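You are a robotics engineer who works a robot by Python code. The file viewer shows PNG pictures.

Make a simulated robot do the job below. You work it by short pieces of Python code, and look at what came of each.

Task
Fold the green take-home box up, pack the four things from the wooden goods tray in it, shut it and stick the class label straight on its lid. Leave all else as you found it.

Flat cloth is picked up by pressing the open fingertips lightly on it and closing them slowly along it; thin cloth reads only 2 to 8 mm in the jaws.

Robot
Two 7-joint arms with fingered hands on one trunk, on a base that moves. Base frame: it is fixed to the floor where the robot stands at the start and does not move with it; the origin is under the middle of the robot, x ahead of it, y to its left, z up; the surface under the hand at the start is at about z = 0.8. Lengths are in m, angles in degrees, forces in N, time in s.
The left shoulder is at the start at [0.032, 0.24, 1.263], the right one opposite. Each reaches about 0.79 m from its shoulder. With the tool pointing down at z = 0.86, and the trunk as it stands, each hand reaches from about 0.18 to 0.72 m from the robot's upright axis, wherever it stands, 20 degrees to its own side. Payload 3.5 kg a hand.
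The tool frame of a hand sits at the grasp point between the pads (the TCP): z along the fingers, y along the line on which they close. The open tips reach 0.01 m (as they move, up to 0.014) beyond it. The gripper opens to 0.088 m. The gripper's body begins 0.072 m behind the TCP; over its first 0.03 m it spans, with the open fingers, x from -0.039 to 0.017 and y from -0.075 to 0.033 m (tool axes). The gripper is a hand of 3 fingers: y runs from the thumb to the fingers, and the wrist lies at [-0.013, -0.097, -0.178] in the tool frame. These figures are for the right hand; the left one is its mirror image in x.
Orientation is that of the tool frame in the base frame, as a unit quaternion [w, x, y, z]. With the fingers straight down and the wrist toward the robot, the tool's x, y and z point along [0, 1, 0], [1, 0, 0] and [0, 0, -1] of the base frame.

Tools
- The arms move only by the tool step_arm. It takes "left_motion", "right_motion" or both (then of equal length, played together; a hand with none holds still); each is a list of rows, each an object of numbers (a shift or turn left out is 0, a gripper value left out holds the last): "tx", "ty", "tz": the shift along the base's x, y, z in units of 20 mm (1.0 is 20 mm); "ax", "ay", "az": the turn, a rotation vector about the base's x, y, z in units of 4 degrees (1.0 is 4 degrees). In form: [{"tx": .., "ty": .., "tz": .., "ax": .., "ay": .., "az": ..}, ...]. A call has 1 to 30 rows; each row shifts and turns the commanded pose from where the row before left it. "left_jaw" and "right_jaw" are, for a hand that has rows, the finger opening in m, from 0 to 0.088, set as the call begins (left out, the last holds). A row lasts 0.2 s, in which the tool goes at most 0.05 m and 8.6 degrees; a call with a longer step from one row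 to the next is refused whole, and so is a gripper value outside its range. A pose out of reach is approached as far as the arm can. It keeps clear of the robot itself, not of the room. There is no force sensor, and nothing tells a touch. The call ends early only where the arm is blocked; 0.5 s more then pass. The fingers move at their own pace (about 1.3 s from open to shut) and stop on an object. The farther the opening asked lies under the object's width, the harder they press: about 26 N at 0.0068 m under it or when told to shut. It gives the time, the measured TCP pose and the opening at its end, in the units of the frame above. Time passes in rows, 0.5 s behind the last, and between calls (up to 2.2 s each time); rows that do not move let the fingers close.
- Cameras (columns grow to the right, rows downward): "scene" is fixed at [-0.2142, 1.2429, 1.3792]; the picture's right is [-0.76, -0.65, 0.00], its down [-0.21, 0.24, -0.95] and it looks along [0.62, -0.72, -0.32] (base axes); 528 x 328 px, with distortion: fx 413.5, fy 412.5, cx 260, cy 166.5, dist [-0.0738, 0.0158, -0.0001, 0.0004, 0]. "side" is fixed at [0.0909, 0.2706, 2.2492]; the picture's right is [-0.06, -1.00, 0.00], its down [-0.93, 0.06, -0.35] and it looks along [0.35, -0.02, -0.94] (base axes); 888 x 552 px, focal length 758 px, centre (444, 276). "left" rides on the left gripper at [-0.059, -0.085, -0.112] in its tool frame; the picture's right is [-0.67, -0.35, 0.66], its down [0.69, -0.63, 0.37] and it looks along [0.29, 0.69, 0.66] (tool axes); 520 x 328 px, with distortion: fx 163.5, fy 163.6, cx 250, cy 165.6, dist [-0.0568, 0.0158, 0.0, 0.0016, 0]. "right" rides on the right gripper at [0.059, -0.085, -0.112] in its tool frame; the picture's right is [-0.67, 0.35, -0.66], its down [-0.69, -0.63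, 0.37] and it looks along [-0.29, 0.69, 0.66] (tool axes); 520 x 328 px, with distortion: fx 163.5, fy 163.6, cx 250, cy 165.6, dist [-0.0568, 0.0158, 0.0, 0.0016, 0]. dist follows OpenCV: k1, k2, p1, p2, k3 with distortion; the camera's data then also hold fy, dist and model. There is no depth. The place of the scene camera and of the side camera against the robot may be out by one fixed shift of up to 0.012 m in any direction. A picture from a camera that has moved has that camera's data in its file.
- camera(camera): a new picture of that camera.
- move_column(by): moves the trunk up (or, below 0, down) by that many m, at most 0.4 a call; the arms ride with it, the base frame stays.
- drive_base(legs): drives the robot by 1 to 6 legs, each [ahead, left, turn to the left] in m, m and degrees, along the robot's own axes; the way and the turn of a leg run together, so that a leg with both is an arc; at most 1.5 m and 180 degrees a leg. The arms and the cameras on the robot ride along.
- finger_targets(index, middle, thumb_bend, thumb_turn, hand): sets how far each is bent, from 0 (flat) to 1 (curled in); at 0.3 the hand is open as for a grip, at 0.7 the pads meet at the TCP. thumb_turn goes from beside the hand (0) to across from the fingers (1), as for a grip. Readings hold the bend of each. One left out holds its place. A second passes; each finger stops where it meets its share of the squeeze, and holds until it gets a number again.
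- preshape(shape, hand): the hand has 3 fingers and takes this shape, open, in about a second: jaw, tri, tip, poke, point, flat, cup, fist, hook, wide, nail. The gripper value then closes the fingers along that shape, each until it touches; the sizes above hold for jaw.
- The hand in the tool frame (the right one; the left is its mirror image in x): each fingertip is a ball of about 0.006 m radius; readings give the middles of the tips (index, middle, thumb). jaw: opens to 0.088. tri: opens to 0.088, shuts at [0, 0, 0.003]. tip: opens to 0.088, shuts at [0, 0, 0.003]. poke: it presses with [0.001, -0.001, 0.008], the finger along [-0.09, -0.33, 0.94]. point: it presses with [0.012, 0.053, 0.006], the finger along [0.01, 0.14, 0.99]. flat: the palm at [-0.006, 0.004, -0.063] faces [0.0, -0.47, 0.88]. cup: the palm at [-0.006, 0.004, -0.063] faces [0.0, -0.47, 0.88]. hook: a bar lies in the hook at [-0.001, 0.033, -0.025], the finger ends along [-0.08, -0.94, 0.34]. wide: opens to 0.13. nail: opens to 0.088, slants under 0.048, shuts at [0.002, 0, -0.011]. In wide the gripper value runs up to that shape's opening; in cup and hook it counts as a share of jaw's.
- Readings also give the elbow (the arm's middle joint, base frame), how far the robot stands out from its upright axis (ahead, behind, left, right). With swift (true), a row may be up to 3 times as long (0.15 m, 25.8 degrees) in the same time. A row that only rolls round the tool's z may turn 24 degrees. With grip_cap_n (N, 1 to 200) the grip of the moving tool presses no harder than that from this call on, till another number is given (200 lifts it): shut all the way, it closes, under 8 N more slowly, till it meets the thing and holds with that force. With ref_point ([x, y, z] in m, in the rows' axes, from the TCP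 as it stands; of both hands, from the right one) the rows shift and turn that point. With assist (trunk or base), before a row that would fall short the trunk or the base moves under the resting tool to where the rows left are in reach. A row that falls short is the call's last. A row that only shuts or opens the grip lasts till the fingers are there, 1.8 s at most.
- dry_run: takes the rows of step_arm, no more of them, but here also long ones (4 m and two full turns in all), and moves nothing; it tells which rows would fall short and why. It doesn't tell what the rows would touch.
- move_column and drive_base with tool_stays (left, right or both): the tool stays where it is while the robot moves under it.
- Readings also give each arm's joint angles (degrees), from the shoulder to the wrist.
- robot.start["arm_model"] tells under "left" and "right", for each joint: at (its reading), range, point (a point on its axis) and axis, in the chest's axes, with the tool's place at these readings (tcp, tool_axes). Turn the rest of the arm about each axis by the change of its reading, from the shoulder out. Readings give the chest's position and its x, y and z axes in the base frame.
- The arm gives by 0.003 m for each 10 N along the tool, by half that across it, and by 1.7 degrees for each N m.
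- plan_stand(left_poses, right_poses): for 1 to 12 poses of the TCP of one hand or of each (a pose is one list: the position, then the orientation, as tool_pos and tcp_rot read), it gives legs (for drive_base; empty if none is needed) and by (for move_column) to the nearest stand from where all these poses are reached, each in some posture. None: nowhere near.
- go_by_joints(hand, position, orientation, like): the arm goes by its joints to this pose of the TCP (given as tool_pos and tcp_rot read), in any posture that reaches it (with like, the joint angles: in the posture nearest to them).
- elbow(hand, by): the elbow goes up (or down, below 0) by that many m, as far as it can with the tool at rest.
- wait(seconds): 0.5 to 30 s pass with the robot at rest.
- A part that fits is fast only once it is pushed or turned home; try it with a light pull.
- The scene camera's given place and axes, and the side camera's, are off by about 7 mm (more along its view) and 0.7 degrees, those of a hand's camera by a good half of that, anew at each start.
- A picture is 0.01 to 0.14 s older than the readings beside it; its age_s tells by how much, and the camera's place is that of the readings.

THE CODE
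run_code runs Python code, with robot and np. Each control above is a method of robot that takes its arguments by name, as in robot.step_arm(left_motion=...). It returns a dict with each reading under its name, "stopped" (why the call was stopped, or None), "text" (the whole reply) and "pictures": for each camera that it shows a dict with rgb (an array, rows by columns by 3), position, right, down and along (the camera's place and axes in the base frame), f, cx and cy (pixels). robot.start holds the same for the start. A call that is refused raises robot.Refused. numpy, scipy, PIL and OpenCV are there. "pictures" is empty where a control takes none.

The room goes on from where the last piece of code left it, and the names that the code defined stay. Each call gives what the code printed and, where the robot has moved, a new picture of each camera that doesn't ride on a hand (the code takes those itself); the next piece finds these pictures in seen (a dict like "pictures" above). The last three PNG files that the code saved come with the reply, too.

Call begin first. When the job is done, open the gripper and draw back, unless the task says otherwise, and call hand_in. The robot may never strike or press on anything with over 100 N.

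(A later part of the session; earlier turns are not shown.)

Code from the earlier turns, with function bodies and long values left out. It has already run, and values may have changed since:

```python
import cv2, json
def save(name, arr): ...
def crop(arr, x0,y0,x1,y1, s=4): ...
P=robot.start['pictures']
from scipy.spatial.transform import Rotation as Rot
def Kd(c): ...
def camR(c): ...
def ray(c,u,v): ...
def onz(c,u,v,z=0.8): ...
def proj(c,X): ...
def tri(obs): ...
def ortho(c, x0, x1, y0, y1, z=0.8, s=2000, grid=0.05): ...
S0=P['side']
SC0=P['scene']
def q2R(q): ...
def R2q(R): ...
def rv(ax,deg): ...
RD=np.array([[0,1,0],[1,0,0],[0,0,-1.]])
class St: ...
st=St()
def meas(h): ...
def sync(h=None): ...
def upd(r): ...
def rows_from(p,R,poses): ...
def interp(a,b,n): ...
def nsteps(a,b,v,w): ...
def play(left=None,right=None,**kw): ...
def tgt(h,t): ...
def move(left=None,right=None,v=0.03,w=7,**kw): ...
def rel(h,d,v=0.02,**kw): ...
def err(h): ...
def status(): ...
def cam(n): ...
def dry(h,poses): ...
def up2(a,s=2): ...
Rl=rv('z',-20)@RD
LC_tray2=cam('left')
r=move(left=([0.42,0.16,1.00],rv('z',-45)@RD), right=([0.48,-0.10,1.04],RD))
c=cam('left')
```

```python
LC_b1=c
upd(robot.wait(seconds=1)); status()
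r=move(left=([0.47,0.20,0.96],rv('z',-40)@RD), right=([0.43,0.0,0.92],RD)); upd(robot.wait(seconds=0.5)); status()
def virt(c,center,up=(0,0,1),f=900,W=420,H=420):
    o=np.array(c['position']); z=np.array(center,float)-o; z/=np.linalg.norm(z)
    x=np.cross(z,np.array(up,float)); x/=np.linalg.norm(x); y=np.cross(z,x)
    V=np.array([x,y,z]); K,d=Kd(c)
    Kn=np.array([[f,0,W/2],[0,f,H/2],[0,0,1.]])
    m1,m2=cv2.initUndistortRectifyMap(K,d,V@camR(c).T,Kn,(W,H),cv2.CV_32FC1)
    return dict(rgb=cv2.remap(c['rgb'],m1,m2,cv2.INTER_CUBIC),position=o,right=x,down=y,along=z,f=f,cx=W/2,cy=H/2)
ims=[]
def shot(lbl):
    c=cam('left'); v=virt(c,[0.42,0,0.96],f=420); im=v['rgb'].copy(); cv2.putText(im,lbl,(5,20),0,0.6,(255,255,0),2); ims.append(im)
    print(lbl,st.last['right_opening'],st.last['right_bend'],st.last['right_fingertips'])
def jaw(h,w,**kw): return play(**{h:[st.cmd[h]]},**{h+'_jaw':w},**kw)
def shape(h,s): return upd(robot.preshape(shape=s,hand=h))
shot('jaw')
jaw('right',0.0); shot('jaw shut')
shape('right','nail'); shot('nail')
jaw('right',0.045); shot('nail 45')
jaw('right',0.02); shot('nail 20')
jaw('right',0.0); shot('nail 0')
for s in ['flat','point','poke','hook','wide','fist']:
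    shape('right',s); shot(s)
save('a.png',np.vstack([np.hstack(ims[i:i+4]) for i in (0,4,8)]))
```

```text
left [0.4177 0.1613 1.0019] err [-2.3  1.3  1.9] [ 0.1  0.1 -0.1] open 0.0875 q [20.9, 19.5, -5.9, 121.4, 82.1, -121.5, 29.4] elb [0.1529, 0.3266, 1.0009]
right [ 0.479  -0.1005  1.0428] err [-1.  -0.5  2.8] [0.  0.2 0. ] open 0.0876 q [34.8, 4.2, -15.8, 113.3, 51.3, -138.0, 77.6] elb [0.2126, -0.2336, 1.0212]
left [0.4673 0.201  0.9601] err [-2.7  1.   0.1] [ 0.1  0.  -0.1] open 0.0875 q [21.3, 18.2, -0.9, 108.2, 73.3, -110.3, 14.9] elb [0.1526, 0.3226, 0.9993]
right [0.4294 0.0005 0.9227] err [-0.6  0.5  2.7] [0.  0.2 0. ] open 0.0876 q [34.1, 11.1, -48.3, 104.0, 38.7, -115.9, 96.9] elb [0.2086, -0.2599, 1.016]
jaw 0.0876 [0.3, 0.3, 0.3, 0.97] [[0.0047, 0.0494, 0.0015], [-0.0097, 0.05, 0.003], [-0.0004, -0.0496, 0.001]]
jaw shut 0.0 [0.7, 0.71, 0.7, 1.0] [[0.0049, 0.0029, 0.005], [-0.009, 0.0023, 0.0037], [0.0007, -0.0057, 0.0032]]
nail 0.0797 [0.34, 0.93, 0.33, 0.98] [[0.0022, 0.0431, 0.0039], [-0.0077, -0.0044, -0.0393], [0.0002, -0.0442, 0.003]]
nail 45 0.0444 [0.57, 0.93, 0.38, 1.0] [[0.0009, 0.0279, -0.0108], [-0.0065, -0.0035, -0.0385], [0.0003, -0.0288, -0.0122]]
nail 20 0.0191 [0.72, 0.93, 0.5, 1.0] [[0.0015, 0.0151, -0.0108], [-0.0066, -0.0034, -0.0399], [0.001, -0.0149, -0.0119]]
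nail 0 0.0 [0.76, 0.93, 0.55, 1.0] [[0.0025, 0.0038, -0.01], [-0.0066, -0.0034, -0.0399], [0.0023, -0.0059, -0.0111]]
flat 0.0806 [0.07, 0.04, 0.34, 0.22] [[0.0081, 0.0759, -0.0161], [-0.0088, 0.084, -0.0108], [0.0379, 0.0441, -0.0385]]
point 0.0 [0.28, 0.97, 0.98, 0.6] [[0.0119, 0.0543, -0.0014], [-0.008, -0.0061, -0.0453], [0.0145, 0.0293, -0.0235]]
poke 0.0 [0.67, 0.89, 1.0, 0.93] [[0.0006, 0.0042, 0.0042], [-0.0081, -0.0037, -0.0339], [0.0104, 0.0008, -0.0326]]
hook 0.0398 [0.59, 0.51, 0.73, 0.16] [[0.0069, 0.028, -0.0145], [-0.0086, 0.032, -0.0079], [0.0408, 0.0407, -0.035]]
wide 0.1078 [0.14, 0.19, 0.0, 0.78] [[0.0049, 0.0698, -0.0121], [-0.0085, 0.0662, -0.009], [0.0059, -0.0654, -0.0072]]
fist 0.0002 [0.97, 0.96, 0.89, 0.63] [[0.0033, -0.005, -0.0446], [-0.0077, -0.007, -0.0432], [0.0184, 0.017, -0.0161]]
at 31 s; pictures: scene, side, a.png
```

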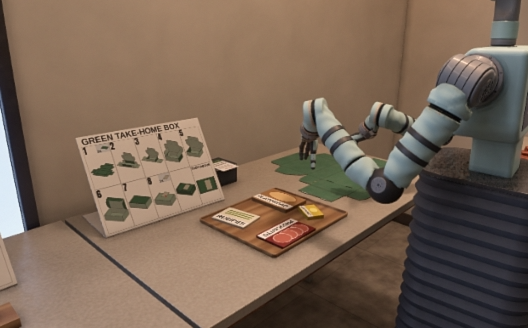

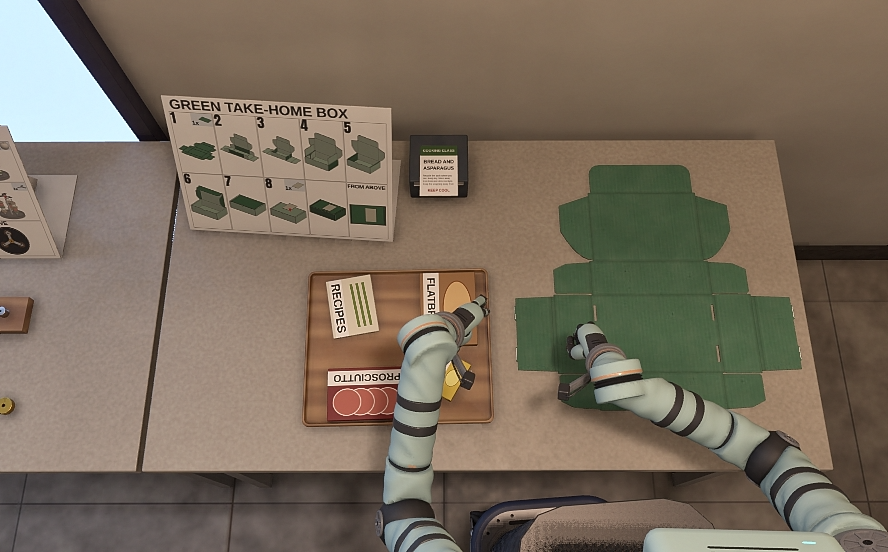

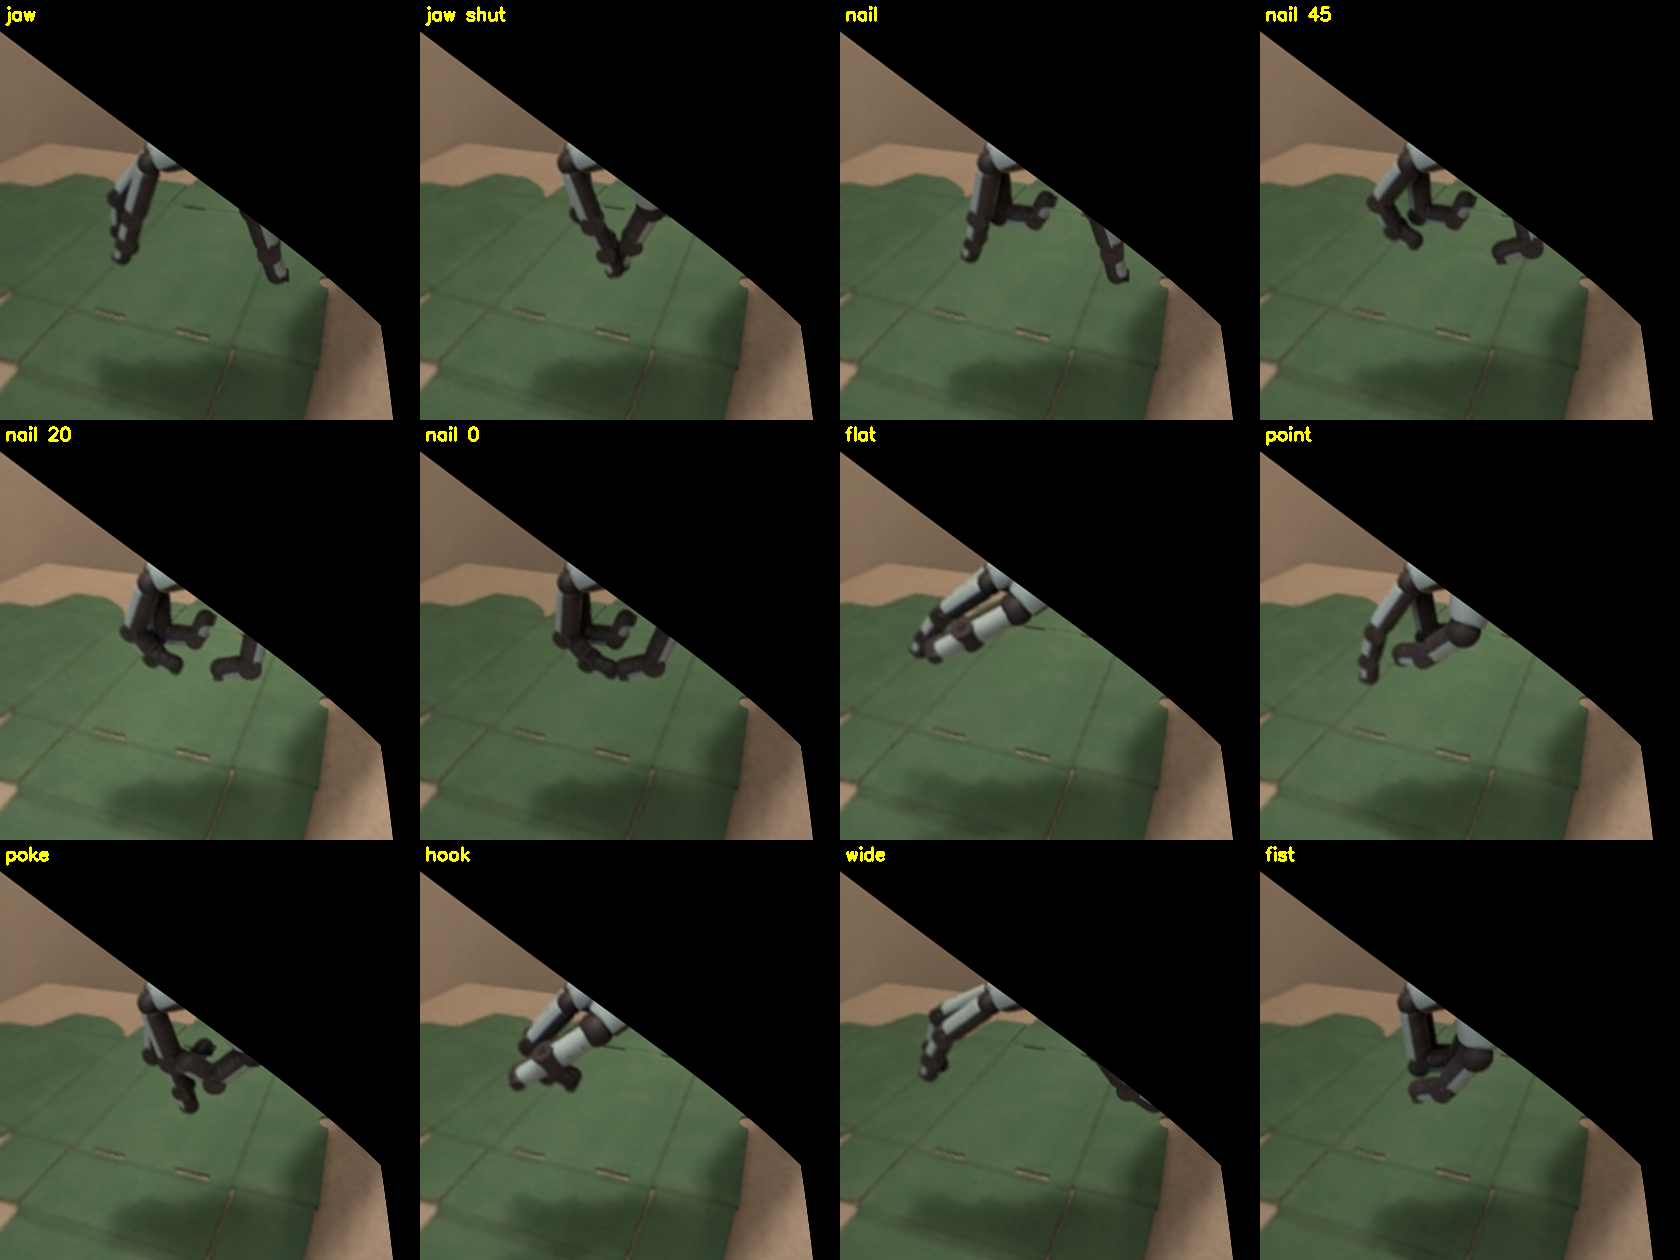

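```python
shape('right','jaw')
for i in range(8):
    d=np.array([0.01,0.01,0.01])*(1 if i%2==0 else -1)
    move(left=st.cmd['left'][0]+d,right=st.cmd['right'][0]+d,v=0.01); print(err('left')[0],err('right')[0], st.last['time'])
for i in range(3):
    move(left=st.cmd['left'][0],right=st.cmd['right'][0],v=0.01); print('zero',err('left')[0],err('right')[0], st.last['time'])
r=move(left=([0.56,0.22,0.97],rv('z',-35)@rv('x',-30)@RD)); status()
ims=[]
def shot(lbl):
    c=cam('left'); v=virt(c,[0.40,0,0.98],f=420,W=560,H=560); im=v['rgb'].copy(); cv2.putText(im,lbl,(5,20),0,0.6,(255,255,0),2); ims.append(im); return v
vj=shot('jaw')
shape('right','nail'); jaw('right',0.04); vn=shot('nail40')
shape('right','point'); vp=shot('point')
save('a.png',np.hstack(ims))
```

```text
[-2.2  0.8  1.2] [-0.5  0.3  1.7] 34.0
[-2.4 -1.3  1.5] [-0.6  0.1  2.2] 34.9
[-3.6 -0.1  1.2] [-1.8 -0.1  2.7] 35.9
[-1.9  0.2  2.1] [-2.   0.6  1.7] 36.8
[-2.7  0.5  1. ] [-0.3 -0.2  1.9] 37.6
[-1.9  0.5  0.6] [-1.2 -0.7  1.9] 38.5
[-3.3 -0.2  1.1] [-2.  -1.1  1. ] 39.4
[-2.1 -0.2  0.3] [ 0.  -0.8  0.7] 40.4
zero [-2.3 -0.2  0.6] [-0.2 -0.9  0.9] 40.7
zero [-2.1 -0.1  0.6] [-0.1 -0.9  0.8] 41.0
zero [-2.2 -0.1  0.6] [-0.1 -0.9  0.9] 41.3
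left [0.5587 0.2201 0.9729] err [-1.3  0.1  2.9] [-0.3  0.2 -0.1] open 0.0875 q [42.8, 21.5, 9.1, 62.3, 93.9, -108.5, 10.8] elb [0.2546, 0.324, 1.0723]
right [ 0.4275 -0.0003  0.9217] err [-2.5 -0.3  1.7] [0.  0.2 0. ] open 0.0824 q [34.2, 11.3, -48.5, 104.4, 39.1, -116.3, 97.5] elb [0.2084, -0.2592, 1.0154]
at 47 s; pictures: scene, side, a.png
```

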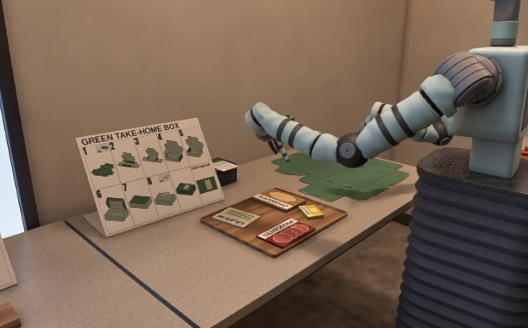

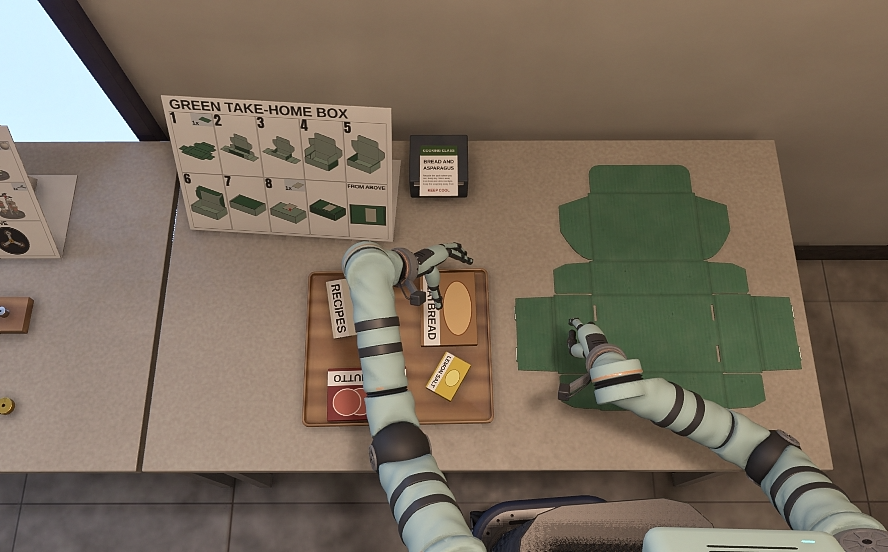

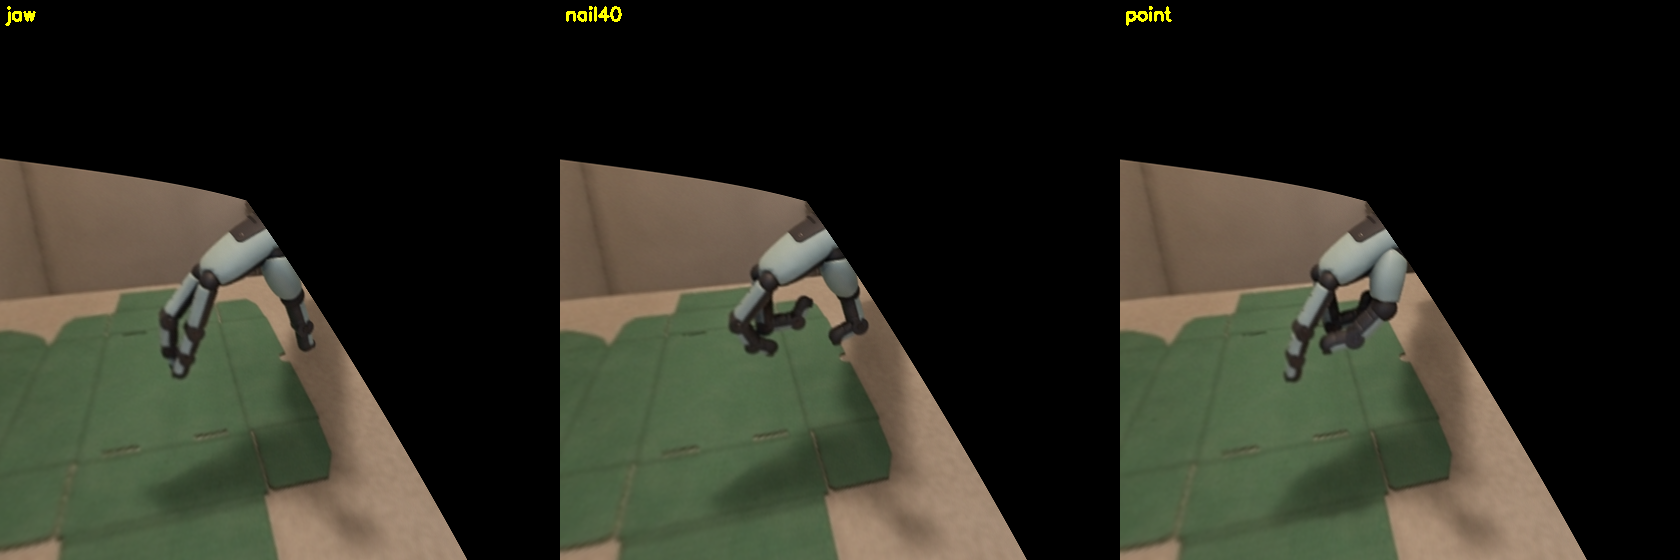

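```python
st.cmd['left']=(st.cmd['left'][0]+np.array([-2.4,0,1.3])/1000,st.cmd['left'][1])
st.cmd['right']=(st.cmd['right'][0]+np.array([-1.1,-0.2,1.8])/1000,st.cmd['right'][1])
shape('right','jaw')
move(left=([0.42,0.22,1.03],RD), right=([0.42,-0.22,1.03],RD))
r=upd(robot.drive_base(legs=[[-0.01,-0.148,-3.0]])); print(r['text'])
sync()
def resync(hs=('left','right'),n=6):
    E={h:[] for h in hs}
    for i in range(n):
        d=np.array([0,0,0.006])*(1 if i%2==0 else -1)
        move(**{h:st.cmd[h][0]+d for h in hs})
        for h in hs:
            p,R=meas(h); E[h].append(np.r_[p-st.cmd[h][0],Rot.from_matrix(R@st.cmd[h][1].T).as_rotvec()])
    for h in hs:
        e=np.mean(E[h],0); st.cmd[h]=(st.cmd[h][0]+e[:3],Rot.from_rotvec(e[3:]).as_matrix()@st.cmd[h][1])
        print('resync',h,np.round(e[:3]*1000,1))
resync()
status()
```

```text
time: 52.9
left_tool_pos: [0.4167, 0.0451, 1.0315]
left_tcp_rot: [-0.002, 0.726, 0.688, 0.001]
left_opening: 0.0875
left_shape: jaw
left_bend: [0.3, 0.3, 0.3, 0.97]
left_fingertips: [[-0.0046, 0.0496, 0.0012], [0.0086, 0.0498, 0.003], [0.0006, -0.0503, 0.0005]]
left_joint angles: [20.8, 21.4, -6.3, 130.8, 69.0, -138.7, 76.7]
left_elbow: [0.1561, 0.1796, 1.0009]
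right_tool_pos: [0.3938, -0.3942, 1.0295]
right_tcp_rot: [-0.001, 0.725, 0.689, 0.0]
right_opening: 0.0857
right_shape: jaw
right_bend: [0.31, 0.3, 0.33, 0.97]
right_fingertips: [[0.0049, 0.0496, 0.0026], [-0.0094, 0.0494, 0.0026], [0.0007, -0.0496, 0.0012]]
right_joint angles: [23.7, 37.8, -15.6, 131.0, 72.5, -127.4, 85.8]
right_elbow: [0.1265, -0.5634, 1.0476]
trunk travel left (down, up): [-0.336, 0.119]
robot x, y, heading: [-0.0132, -0.1537, -2.9]
stands out: [0.484, 0.24, 0.4, 0.483]
chest position: [-0.0303, -0.1518, 1.2606]
chest axes: [[0.9979, -0.0513, -0.0407], [0.0514, 0.9987, 0.0022], [0.0405, -0.0043, 0.9992]]
resync left [ 0.   3.5 -0.7]
resync right [1.7 3.5 0.6]
left [0.4164 0.0489 1.0306] err [-0.3  0.3 -0.2] [-0. -0.  0.] open 0.0875 q [20.8, 21.5, -6.3, 131.0, 69.2, -138.9, 76.9] elb [0.1531, 0.1811, 1.002]
right [ 0.3957 -0.3897  1.0302] err [0.2 1.  0.1] [ 0. -0.  0.] open 0.0857 q [23.9, 38.1, -15.8, 131.0, 72.7, -127.3, 86.0] elb [0.1281, -0.5663, 1.0517]
at 57 s; pictures: scene, side
```

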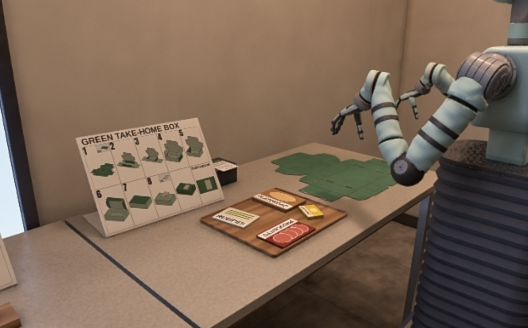

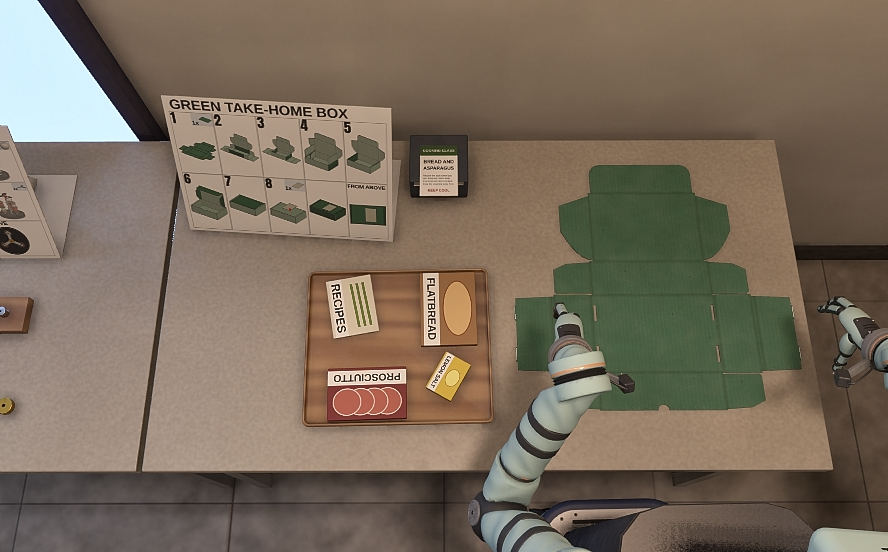

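```python
CAL=[]
def grab(h):
    r=robot.camera(camera=h); c=r['pictures'][h]; c['hand']=h
    return c
def Rz(d): return rv('z',d)@RD
def both_shot():
    upd(robot.wait(seconds=0.5))
    for h in('left','right'):
        c=grab(h); c['tool']=meas(h); c['cmd']=st.cmd[h]; CAL.append(c)
seq=[(([0.50,0.10,0.97],Rz(-10)),([0.48,-0.45,0.97],Rz(5))),
     (([0.62,0.03,0.93],Rz(-15)),([0.60,-0.40,0.93],Rz(10))),
     (([0.45,0.00,0.90],Rz(-35)),([0.43,-0.36,0.90],Rz(30))),
     (([0.60,-0.03,0.90],Rz(-70)),([0.58,-0.33,0.90],Rz(65))),
     (([0.42,0.0,0.87],Rz(5)),([0.40,-0.33,0.87],Rz(-10))),
     (([0.50,0.20,1.0],Rz(-30)),([0.47,-0.55,1.0],Rz(25)))]
for a,b in seq:
    move(left=a,right=b); both_shot(); print(err('left'),err('right'))
S1=cam('side'); SC1=cam('scene')
save('a.png',np.vstack([np.hstack([CAL[i+j]['rgb'] for j in range(4)]) for i in (0,4,8)]))
save('b.png',ortho(S1,0.3,0.9,-0.5,0.15,s=2000))
```

```text
(array([-0.4, -1.3, -0.5]), array([-0.1, -0.1,  0. ])) (array([-3.3, -0.4, -0.5]), array([-0.2, -0. , -0.2]))
(array([ 1.8, -0.6, -1.8]), array([-0.2,  0. ,  0. ])) (array([ 1.2, -1.6, -1.7]), array([ 0.1,  0.1, -0. ]))
(array([ 1.3, -0.8, -2.2]), array([-0. , -0.2,  0.3])) (array([-0.9,  0.2, -0.6]), array([-0.2, -0. ,  0.3]))
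(array([ 3.3, -2.1, -1. ]), array([ 0. , -0.2,  0. ])) (array([ 1.1,  0.3, -0.8]), array([ 0.2, -0.2,  0. ]))
(array([-0.4, -1.3, -0.2]), array([0.2, 0.2, 0.2])) (array([-3.2,  0.7,  0. ]), array([-0.1, -0.1, -0.1]))
(array([-1.4, -1.3, -0.7]), array([-0.1,  0.1,  0.1])) (array([-1.6,  0.8,  2. ]), array([-0.4, -0. ,  0.2]))
at 73 s; pictures: scene, side, b.png
```

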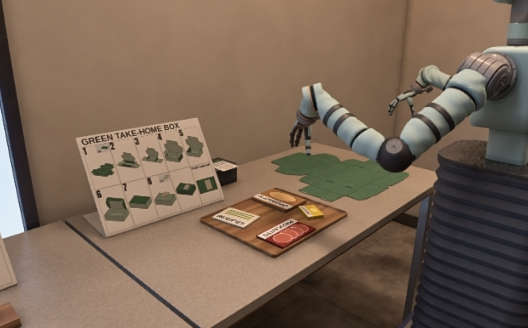

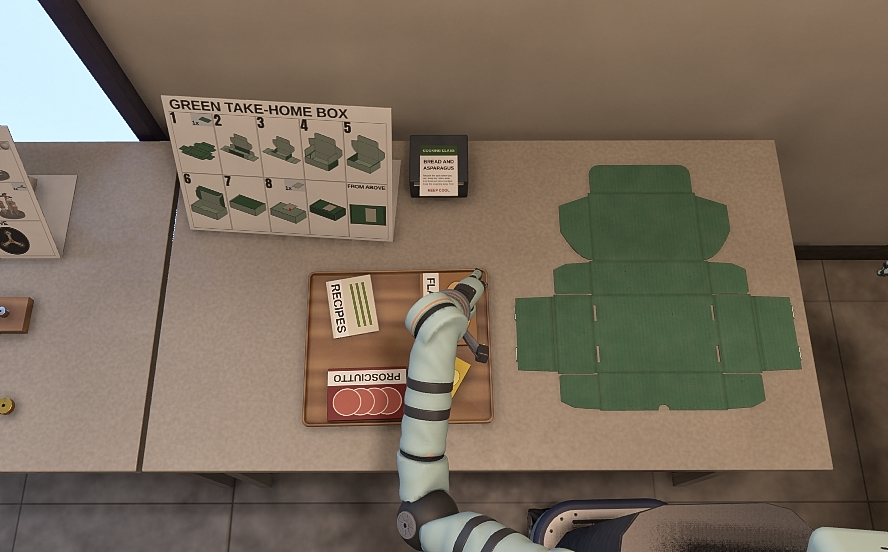

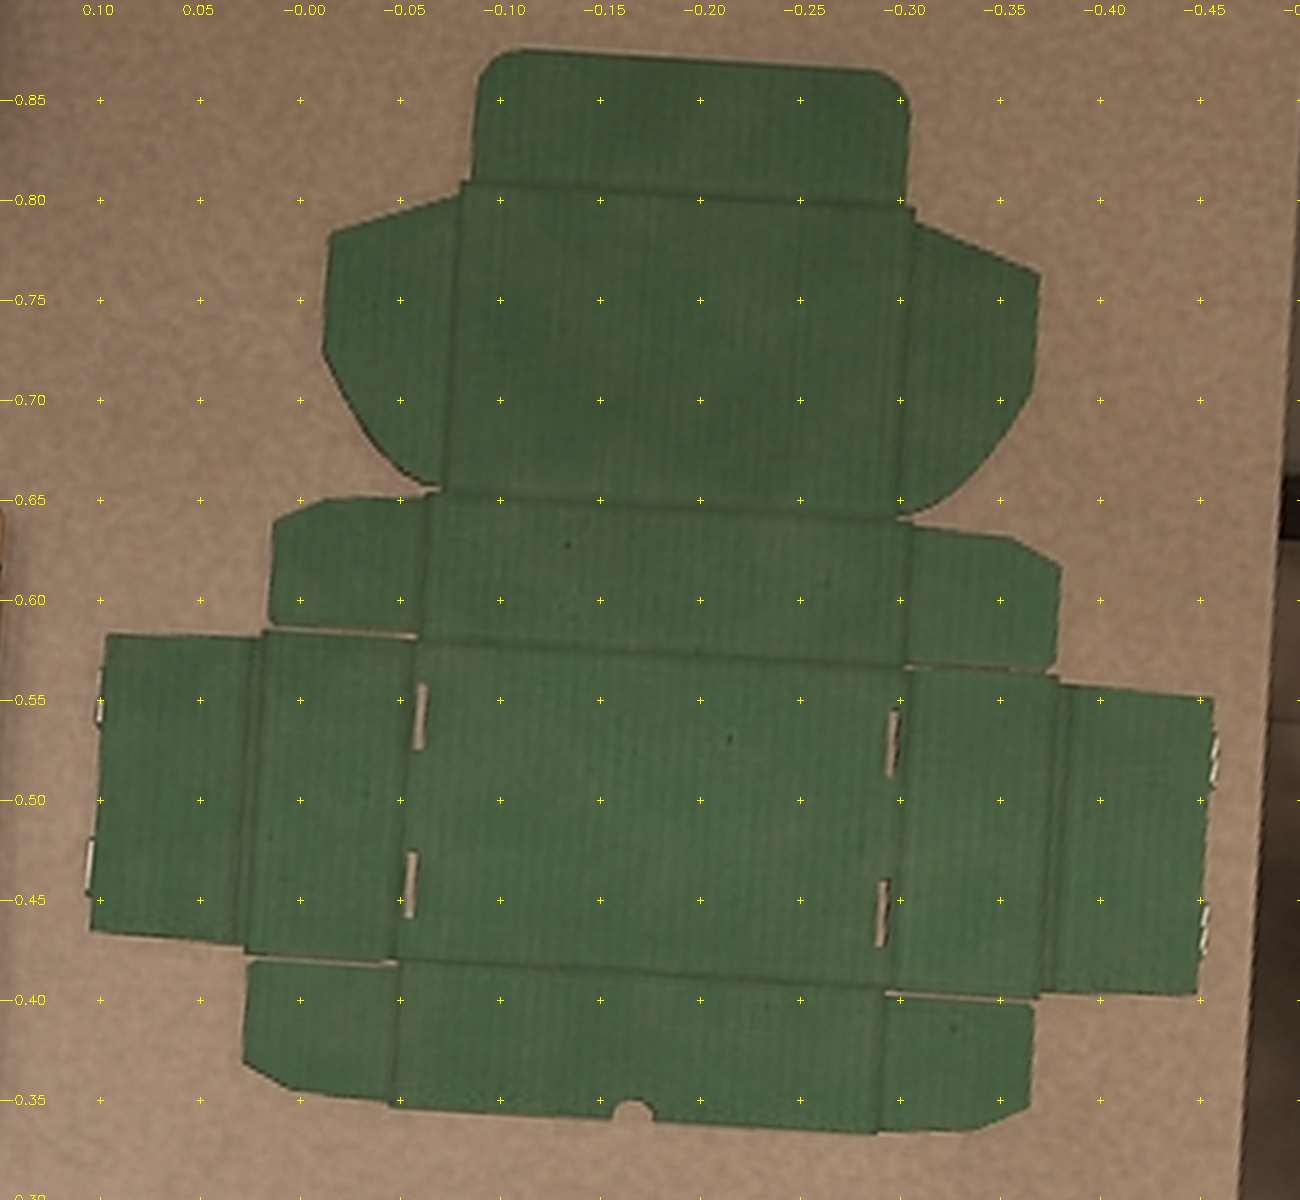

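```python
from scipy.optimize import least_squares
from scipy.ndimage import map_coordinates, gaussian_filter
def green(rgb):
    f=rgb.astype(float)+4
    return np.log(f[...,1]/f[...,0])
def px2uv(c_,r_,C=(0.493,-0.176),th=-3.15):
    x=0.9-r_/2000; y=0.15-c_/2000; a=np.radians(th)
    d=np.array([x-C[0],y-C[1]]); return np.array([np.cos(a)*d[0]+np.sin(a)*d[1], -np.sin(a)*d[0]+np.cos(a)*d[1]])
for n,p in dict(fl=(389,1106),fr=(878,1133),e1=(292,1090),e2=(243,1062),e3=(247,965),s1=(245,953),s2=(90,931),s3=(107,634),s4=(262,631),b1=(269,620),b2=(273,521),b3=(322,500),b4=(425,494),d0=(440,487),d1=(390,465),d2=(322,352),d3=(330,234),d4=(460,196),l=(462,182),t0=(472,181),t1=(479,85),t2=(520,49),t3=(875,70),slot1=(421,716),slot2=(411,885),slot3=(893,743),slot4=(882,913),r2=(1197,994),r3=(1214,698)).items(): print(n,np.round(px2uv(*p),4))
for c in CAL[:2]+[S1,SC1]:
    g=green(c['rgb']); print(np.percentile(g,[5,25,50,75,95]))
save('a.png',np.vstack([np.hstack([CAL[i+j]['rgb'] for j in range(3)]) for i in (0,3,6,9)]))
```

```text
fl [-0.153   0.1233]
fr [-0.153  -0.1216]
e1 [-0.1477  0.1721]
e2 [-0.135   0.1974]
e3 [-0.0865  0.198 ]
s1 [-0.0806  0.1994]
s2 [-0.0739  0.2774]
s3 [0.0749 0.277 ]
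s4 [0.0806 0.1997]
b1 [0.0863 0.1965]
b2 [0.1359 0.1973]
b3 [0.1477 0.1734]
b4 [0.1535 0.1221]
d0 [0.1574 0.1148]
d1 [0.167  0.1404]
d2 [0.2216 0.1774]
d3 [0.2807 0.1767]
d4 [0.3033 0.1128]
l [0.3103 0.1122]
t0 [0.3111 0.1073]
t1 [0.3592 0.1064]
t2 [0.3783 0.0869]
t3 [ 0.3776 -0.0909]
slot1 [0.0426 0.118 ]
slot2 [-0.0421  0.1184]
slot3 [ 0.0421 -0.1184]
slot4 [-0.0431 -0.1175]
r2 [-0.0749 -0.277 ]
r3 [ 0.0734 -0.2774]
[-0.3019 -0.1699 -0.1453  0.1921  0.2299]
[-0.2231 -0.1942 -0.1781  0.1671  0.2076]
[-0.2412 -0.1799 -0.1593 -0.1046  0.2147]
[-0.2877 -0.2201 -0.2038 -0.1452  0.0604]
at 73 s; pictures: a.png
```

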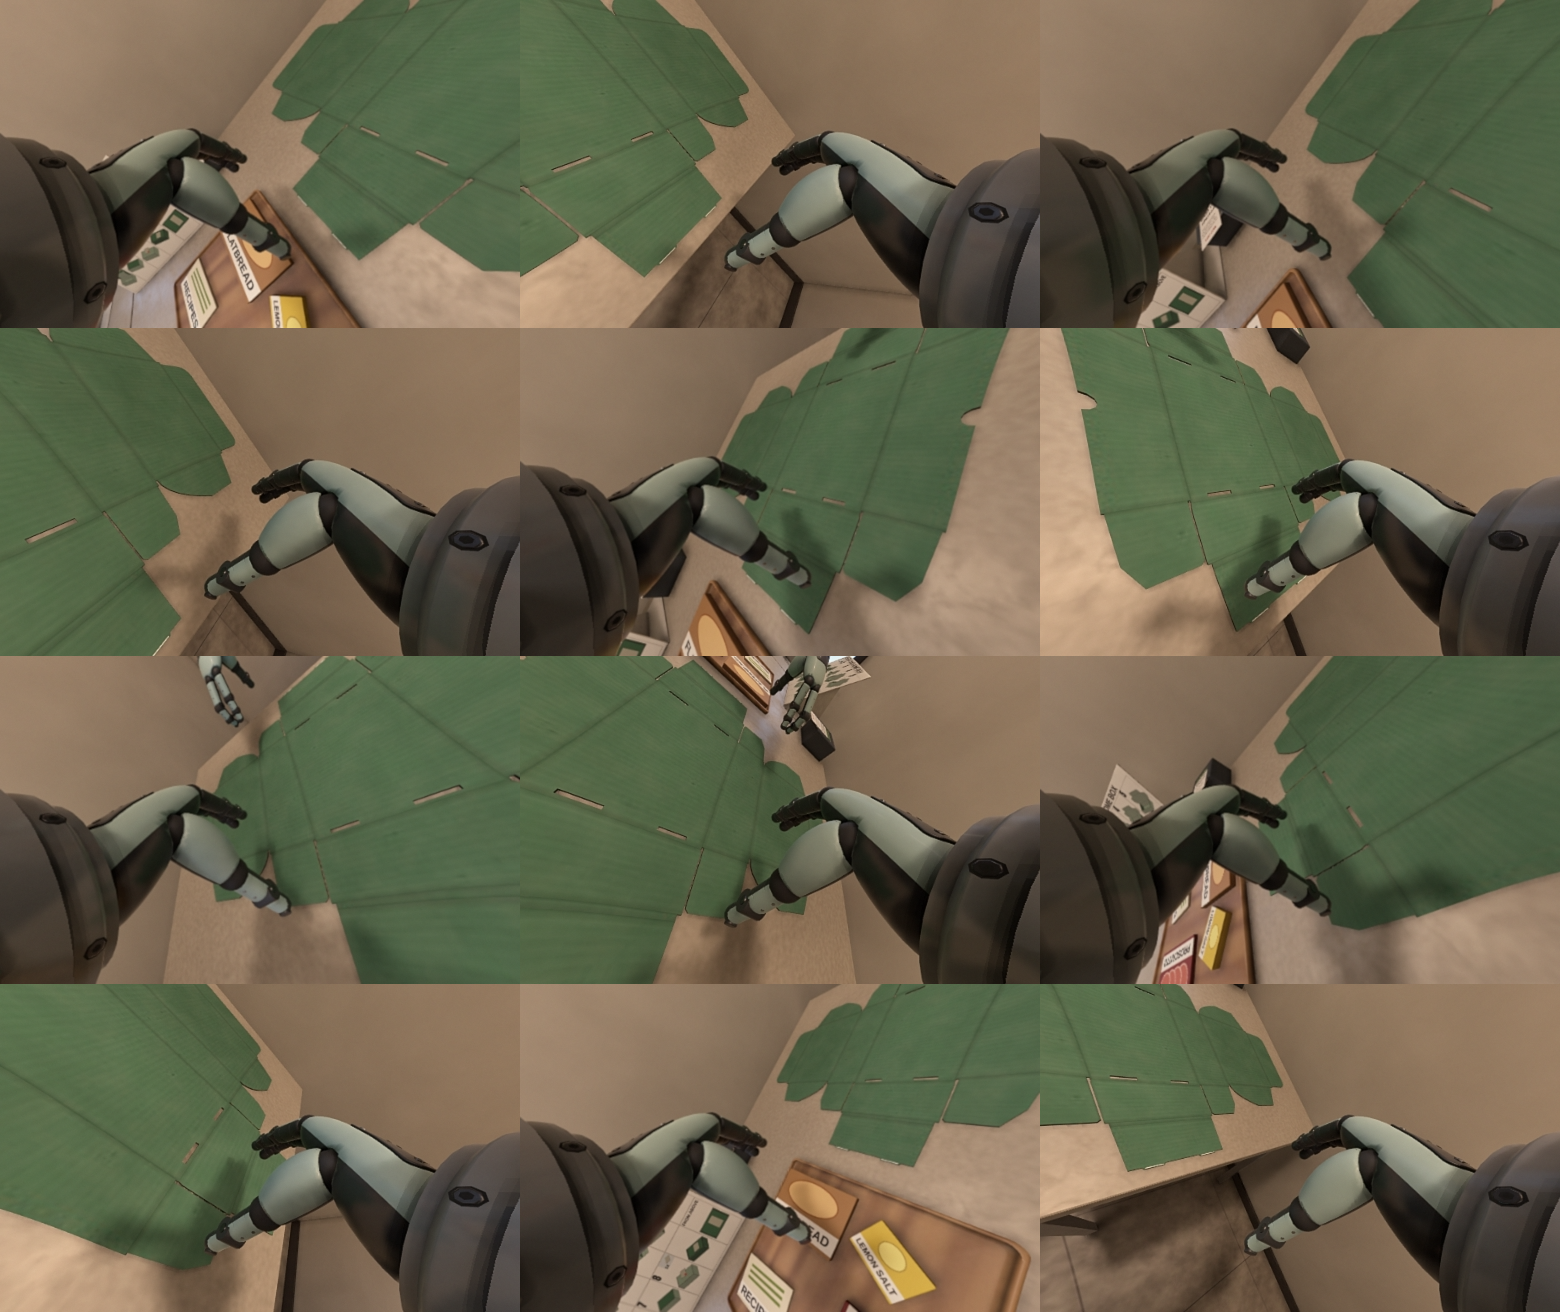

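```python
HALF=np.array([[-0.153,0.012],[-0.153,0.1225],[-0.150,0.1225],[-0.1477,0.1727],[-0.1355,0.1974],[-0.0865,0.1974],[-0.0806,0.1995],[-0.0744,0.2772],[0.0744,0.2772],[0.0806,0.1995],[0.0863,0.1974],[0.1355,0.1974],[0.1477,0.1727],[0.151,0.1225],[0.1574,0.1148],[0.167,0.1404],[0.2216,0.177],[0.2807,0.177],[0.3033,0.1128],[0.3111,0.107],[0.3592,0.107],[0.378,0.088],[0.378,0.0]])
use=[0,2,3,4,6,7,8,10,11,12,16,17,19,21]
segs=[]
for i in use:
    a,b=HALF[i],HALF[i+1]
    for s in (1,-1):
        A=a*[1,s];B=b*[1,s]; t=(B-A)/np.linalg.norm(B-A); n=np.array([-t[1],t[0]])*s
        L=np.linalg.norm(B-A); k=max(2,int(L/0.008))
        for f in np.linspace(0.15,0.85,k): segs.append(np.r_[A+(B-A)*f,n,use.index(i)])
segs=np.array(segs)
def corr(c,e):
    c2=dict(c); R=camR(c); R2=Rot.from_rotvec(e[3:]).as_matrix()@R
    c2['position']=np.array(c['position'])+R.T@e[:3]; c2['right'],c2['down'],c2['along']=R2; return c2
def b2w(uv,bp):
    a=bp[2]; return np.c_[bp[0]+np.cos(a)*uv[:,0]-np.sin(a)*uv[:,1], bp[1]+np.sin(a)*uv[:,0]+np.cos(a)*uv[:,1], np.full(len(uv),bp[3])]
views=[(c,c['hand']) for c in CAL]+[(LC_b1,'left'),(LC_tray2,'left'),(S1,'side'),(SC1,'scene')]
keys=['left','right','side','scene']
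def handmask(c,h):
    m=np.zeros(c['rgb'].shape[:2],np.uint8)
    if h in('left','right'):
        poly=np.array([[0,125],[120,140],[200,118],[255,150],[250,190],[300,240],[295,270],[200,240],[120,270],[115,328],[0,328]])
        if h=='right': poly=np.c_[500-poly[:,0],poly[:,1]]; poly[poly[:,0]==500,0]=520
        cv2.fillPoly(m,[poly.astype(np.int32)],1)
    return m
x=np.zeros(4+24+len(use)); x[:4]=[0.493,-0.176,np.radians(-3.15),0.802]
def unpack(x): return x[:4],{k:x[4+6*i:10+6*i] for i,k in enumerate(keys)},x[28:]
for it,rng in enumerate([9,6,4,3]):
    bp,E,off=unpack(x); obs=[]
    uv=segs[:,:2]+segs[:,2:4]*off[segs[:,4].astype(int)][:,None]
    for c,h in views:
        c2=corr(c,E[h]); X=b2w(uv,bp); Y=(X-c2['position'])@camR(c2).T
        p=proj(c2,X); tt=np.c_[segs[:,3],-segs[:,2]]
        pt=proj(c2,b2w(uv+tt*1e-3,bp))-p; pn=proj(c2,b2w(uv+segs[:,2:4]*1e-3,bp))-p
        n=np.c_[-pt[:,1],pt[:,0]]; n/=np.linalg.norm(n,axis=1)[:,None]; n*=np.sign((n*pn).sum(1))[:,None]
        f=c['rgb'].astype(float); g=gaussian_filter(f[...,1]-f[...,0],0.6); H,W=g.shape; m=handmask(c,h)
        idx=[];tp=[]
        for i in range(len(p)):
            if Y[i,2]<0.03 or np.hypot(*Y[i,:2])/Y[i,2]>2.2 or not(6<p[i,0]<W-6 and 6<p[i,1]<H-6) or m[int(p[i,1]),int(p[i,0])]: continue
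            ts=np.arange(-rng,rng+.01,.25); prof=map_coordinates(g,[p[i,1]+n[i,1]*ts,p[i,0]+n[i,0]*ts],order=1)
            if prof[0]<10 or prof[-1]>-8: continue
            mid=(prof[:3].mean()+prof[-3:].mean())/2; k=np.where((prof[:-1]>mid)&(prof[1:]<=mid))[0]
            if len(k)!=1: continue
            k=k[0]; t=ts[k]+.25*(prof[k]-mid)/(prof[k]-prof[k+1]); idx.append(i); tp.append(p[i]+n[i]*t)
        obs.append((np.array(idx,int),np.array(tp),n[idx]))
    def res(x):
        bp,E,off=unpack(x); uv=segs[:,:2]+segs[:,2:4]*off[segs[:,4].astype(int)][:,None]; X=b2w(uv,bp); out=[]
        for (c,h),(idx,tp,n) in zip(views,obs):
            if len(idx): out.append(((proj(corr(c,E[h]),X[idx])-tp)*n).sum(1))
        for k in keys: out.append(np.r_[E[k][:3]/(0.004 if k in('left','right') else 0.008),E[k][3:]/np.radians(0.5)]*2)
        out.append(off/0.002)
        return np.concatenate(out)
    s=least_squares(res,x,loss='soft_l1',x_scale=0.001); x=s.x
    print(it,[len(o[0]) for o in obs],np.sqrt(np.mean(s.fun**2)))
bp,E,off=unpack(x); print(bp,np.degrees(bp[2])); print({k:(np.round(v[:3]*1000,1),np.round(np.degrees(v[3:]),2)) for k,v in E.items()}); print(np.round(off*1000,1))
```

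```text
0 [108, 83, 84, 66, 90, 66, 58, 66, 62, 54, 119, 94, 181, 76, 218, 127] 1.0592332809499327
1 [111, 110, 84, 83, 120, 111, 67, 79, 69, 74, 126, 122, 191, 85, 220, 117] 0.4156178301478467
2 [112, 110, 85, 84, 122, 113, 67, 82, 70, 76, 127, 123, 192, 86, 222, 134] 0.3879199300571842
3 [112, 110, 85, 82, 122, 114, 67, 82, 70, 74, 128, 123, 193, 87, 222, 141] 0.33357156718390274
[ 0.4849 -0.1757 -0.0705  0.8072] -4.0382757998100045
{'left': (array([-4. ,  1.3,  0.1]), array([-0.45, -0.33, -0.01])), 'right': (array([ 4.4, -2.3,  4.6]), array([-0.12, -0.11, -0.42])), 'side': (array([ 2.3, -0.2,  7.2]), array([ 0.03, -0.14, -0.65])), 'scene': (array([ 0.7,  6.4, -1.8]), array([ 0.47, -0.49,  0.09]))}
[-2.  -1.6 -3.1 -2.7 -3.3 -2.3 -2.  -2.3 -1.5 -0.4 -1.  -1.9  0.4 -3.2]
at 73 s; pictures: none, as the robot has not moved
```

```python
def tips(h):
    p,R=meas(h); return p+np.array(st.last[h+'_fingertips'])@R.T
move(left=([0.485,-0.12,0.90],Rz(-4)),right=([0.42,-0.40,0.93],Rz(20)))
jaw('left',0.06)
move(left=[0.485,-0.12,0.826])
for i in range(11):
    rel('left',[0,0,-0.002]); print(round(st.cmd['left'][0][2],4),err('left'),tips('left')[:,2],st.last['left_fingertips'])
    if err('left')[0][2]>4: break
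c=cam('right'); save('a.png',up2(c['rgb']))
```

```text
0.824 (array([-0.7, -1.5, -1.5]), array([-0.1, -0.1,  0.1])) [0.8187 0.8202 0.8189] [[-0.0051, 0.0361, 0.0039], [0.0087, 0.0354, 0.0023], [-0.0001, -0.0365, 0.0035]]
0.822 (array([ 1.1, -1.5, -2. ]), array([-0.1, -0.1,  0.1])) [0.8162 0.8177 0.8164] [[-0.0051, 0.0361, 0.0039], [0.0087, 0.0354, 0.0023], [-0.0001, -0.0365, 0.0035]]
0.82 (array([-0.4, -2.6, -0.3]), array([-0.1, -0.1,  0.1])) [0.8159 0.8174 0.8161] [[-0.0051, 0.0361, 0.0039], [0.0087, 0.0354, 0.0023], [-0.0001, -0.0365, 0.0035]]
0.818 (array([ 0. , -1.5, -0.2]), array([-0.1, -0.2,  0.1])) [0.8141 0.8156 0.8141] [[-0.0051, 0.0361, 0.0039], [0.0087, 0.0354, 0.0023], [-0.0001, -0.0365, 0.0035]]
0.816 (array([ 0.8, -1.6, -0.1]), array([-0.1, -0.2,  0.1])) [0.8122 0.8137 0.8122] [[-0.0051, 0.0361, 0.0039], [0.0087, 0.0354, 0.0023], [-0.0001, -0.0365, 0.0035]]
0.814 (array([ 0.9, -1.9, -0.5]), array([-0.1, -0.2,  0.1])) [0.8098 0.8113 0.8098] [[-0.0051, 0.0361, 0.0039], [0.0087, 0.0354, 0.0023], [-0.0001, -0.0365, 0.0035]]
0.812 (array([ 0.6, -2.4,  0.7]), array([-0.1, -0.2,  0.1])) [0.809  0.8105 0.809 ] [[-0.0051, 0.0361, 0.0039], [0.0087, 0.0354, 0.0023], [-0.0001, -0.0365, 0.0035]]
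0.81 (array([-0.6, -1.9,  3.6]), array([-0.1,  0.1,  0. ])) [0.8096 0.8099 0.8103] [[-0.0053, 0.0273, 0.004], [0.0088, 0.031, 0.0036], [0.0005, -0.0323, 0.0033]]
0.808 (array([-0.5, -2.9,  4.4]), array([-0.3, -0.2, -0.1])) [0.8084 0.8098 0.8089] [[-0.005, 0.0312, 0.0042], [0.0087, 0.0347, 0.0027], [0.0, -0.0333, 0.0034]]
at 83 s; pictures: scene, side, a.png
```

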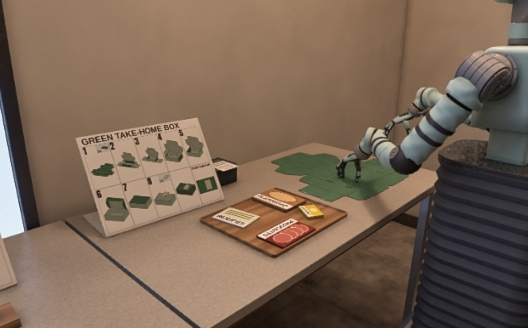

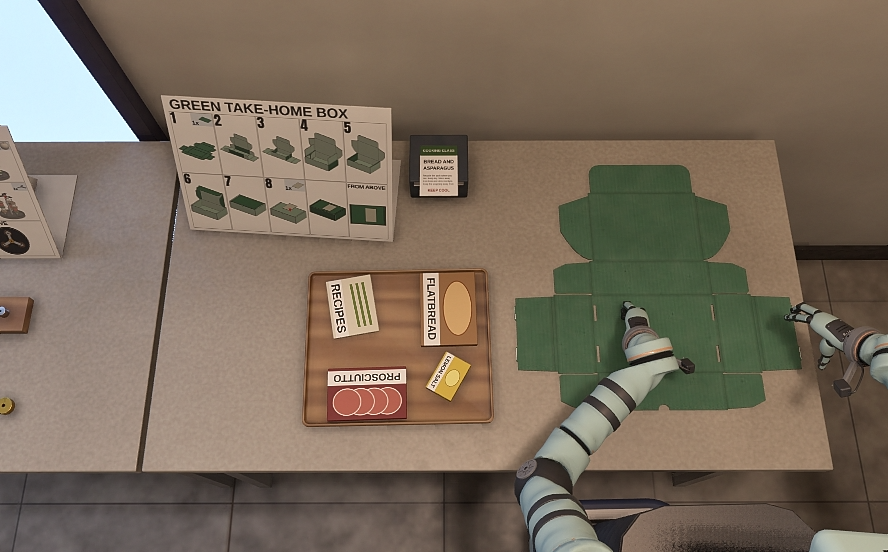

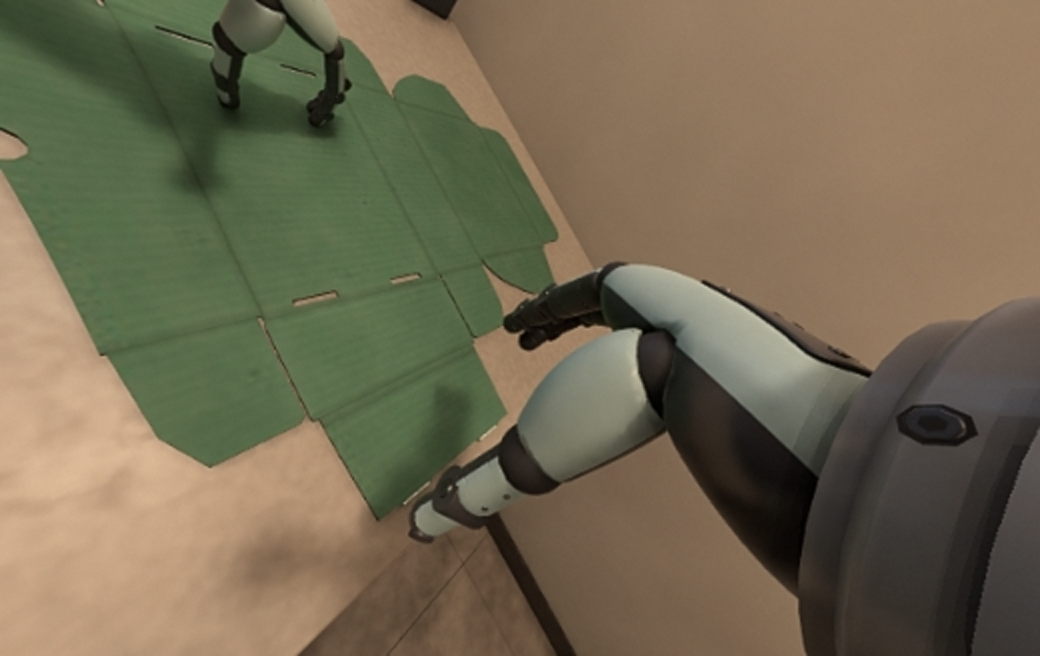

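```python
def res2(x): return np.r_[res(x),(x[3]-0.803)/0.00005]
s=least_squares(res2,x,loss='linear',x_scale=0.001); x2=s.x; print(np.sqrt(np.mean(s.fun**2)))
bp,E,off=unpack(x2); print(bp,np.degrees(bp[2])); print({k:(np.round(v[:3]*1000,1),np.round(np.degrees(v[3:]),2)) for k,v in E.items()}); print(np.round(off*1000,1))
ECAL={k:v.copy() for k,v in E.items()}
def cam(n):
    c=robot.camera(camera=n)['pictures'][n]; return corr(c,ECAL[n])
def draw(c,X,col=(255,0,0),s=1,im=None,closed=False):
    p=(proj(c,X)+0.5)*s-0.5; cv2.polylines(im,[np.round(p*16).astype(np.int32)],closed,col,1,cv2.LINE_AA,4); return im
def dots(c,X,im,s=1,col=(255,255,0),r=3):
    for p in (proj(c,X)+0.5)*s-0.5: cv2.circle(im,(int(round(p[0])),int(round(p[1]))),r,col,1,cv2.LINE_AA)
    return im
c=cam('right'); im=up2(c['rgb'],3); dots(c,tips('left'),im,3); dots(c,tips('right'),im,3)
cl=cam('left'); iml=up2(cl['rgb'],3); dots(cl,tips('left'),iml,3); dots(cl,tips('right'),iml,3)
sc=cam('scene'); im2=up2(sc['rgb'],5); dots(sc,tips('left'),im2,5); dots(sc,tips('right'),im2,5)
sd=cam('side'); im3=up2(sd['rgb'],5); dots(sd,tips('left'),im3,5); dots(sd,tips('right'),im3,5)
save('a.png',np.vstack([np.hstack([im[0:300,200:700],im[400:900,550:1050][:300],iml[380:680,550:1050]]),np.hstack([im2[680:980,1600:2100],im3[1400:1700,3000:3500],im3[1450:1750,3850:4350]])]))
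```

```text
0.33991800069245093
[ 0.485  -0.1758 -0.0704  0.803 ] -4.0344973155767665
{'left': (array([-1.3,  2.7,  2.6]), array([-0.43, -0.32, -0.02])), 'right': (array([ 1.6, -0.9,  7.2]), array([-0.11, -0.13, -0.4 ])), 'side': (array([3.5, 0.6, 9.4]), array([ 0.06, -0.08, -0.64])), 'scene': (array([ 2.1,  8.2, -2.8]), array([ 0.54, -0.43,  0.06]))}
[-1.8 -1.4 -2.9 -2.7 -3.1 -2.2 -2.1 -2.3 -1.6 -0.5 -1.  -1.8  0.4 -3.1]
Traceback (most recent call last):
  File "code12", line 14, in <module>
    cl=cam('left'); iml=up2(cl['rgb'],3); dots(cl,tips('left'),iml,3); dots(cl,tips('right'),iml,3)
                                                                       ~~~~^^^^^^^^^^^^^^^^^^^^^^^^
  File "code12", line 11, in dots
    for p in (proj(c,X)+0.5)*s-0.5: cv2.circle(im,(int(round(p[0])),int(round(p[1]))),r,col,1,cv2.LINE_AA)
                                    ~~~~~~~~~~^^^^^^^^^^^^^^^^^^^^^^^^^^^^^^^^^^^^^^^^^^^^^^^^^^^^^^^^^^^^
cv2.error: OpenCV(4.12.0) :-1: error: (-5:Bad argument) in function 'circle'
> Overload resolution failed:
>  - Can't parse 'center'. Sequence item with index 0 has a wrong type
>  - Can't parse 'center'. Sequence item with index 0 has a wrong type
at 83 s; pictures: none, as the robot has not moved
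```

```python
def vis(c,X):
    Y=(np.atleast_2d(X)-c['position'])@camR(c).T
    return (Y[:,2]>0.01)&(np.hypot(Y[:,0],Y[:,1])<2.6*Y[:,2])
def dots(c,X,im,s=1,col=(255,255,0),r=3):
    X=np.atleast_2d(X)
    for p,ok in zip((proj(c,X)+0.5)*s-0.5,vis(c,X)):
        if ok: cv2.circle(im,(int(round(p[0])),int(round(p[1]))),r,col,1,cv2.LINE_AA)
    return im
def draw(c,X,im,s=1,col=(255,0,0),closed=False):
    X=np.array(X,float)
    if closed: X=np.vstack([X,X[:1]])
    for a,b in zip(X[:-1],X[1:]):
        L=a+(b-a)*np.linspace(0,1,9)[:,None]; L=L[vis(c,L)]
        if len(L)>1: cv2.polylines(im,[np.round(((proj(c,L)+0.5)*s-0.5)*16).astype(np.int32)],False,col,1,cv2.LINE_AA,4)
    return im
iml=up2(cl['rgb'],3); dots(cl,tips('left'),iml,3); dots(cl,tips('right'),iml,3)
sc=cam('scene'); im2=up2(sc['rgb'],5); dots(sc,tips('left'),im2,5); dots(sc,tips('right'),im2,5)
sd=cam('side'); im3=up2(sd['rgb'],5); dots(sd,tips('left'),im3,5); dots(sd,tips('right'),im3,5)
save('a.png',np.vstack([np.hstack([im[0:300,200:700],im[400:900,550:1050][:300],iml[380:680,550:1050]]),np.hstack([im2[680:980,1600:2100],im3[1400:1700,3000:3500],im3[1450:1750,3850:4350]])]))
```

```text
at 83 s; pictures: a.png
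```

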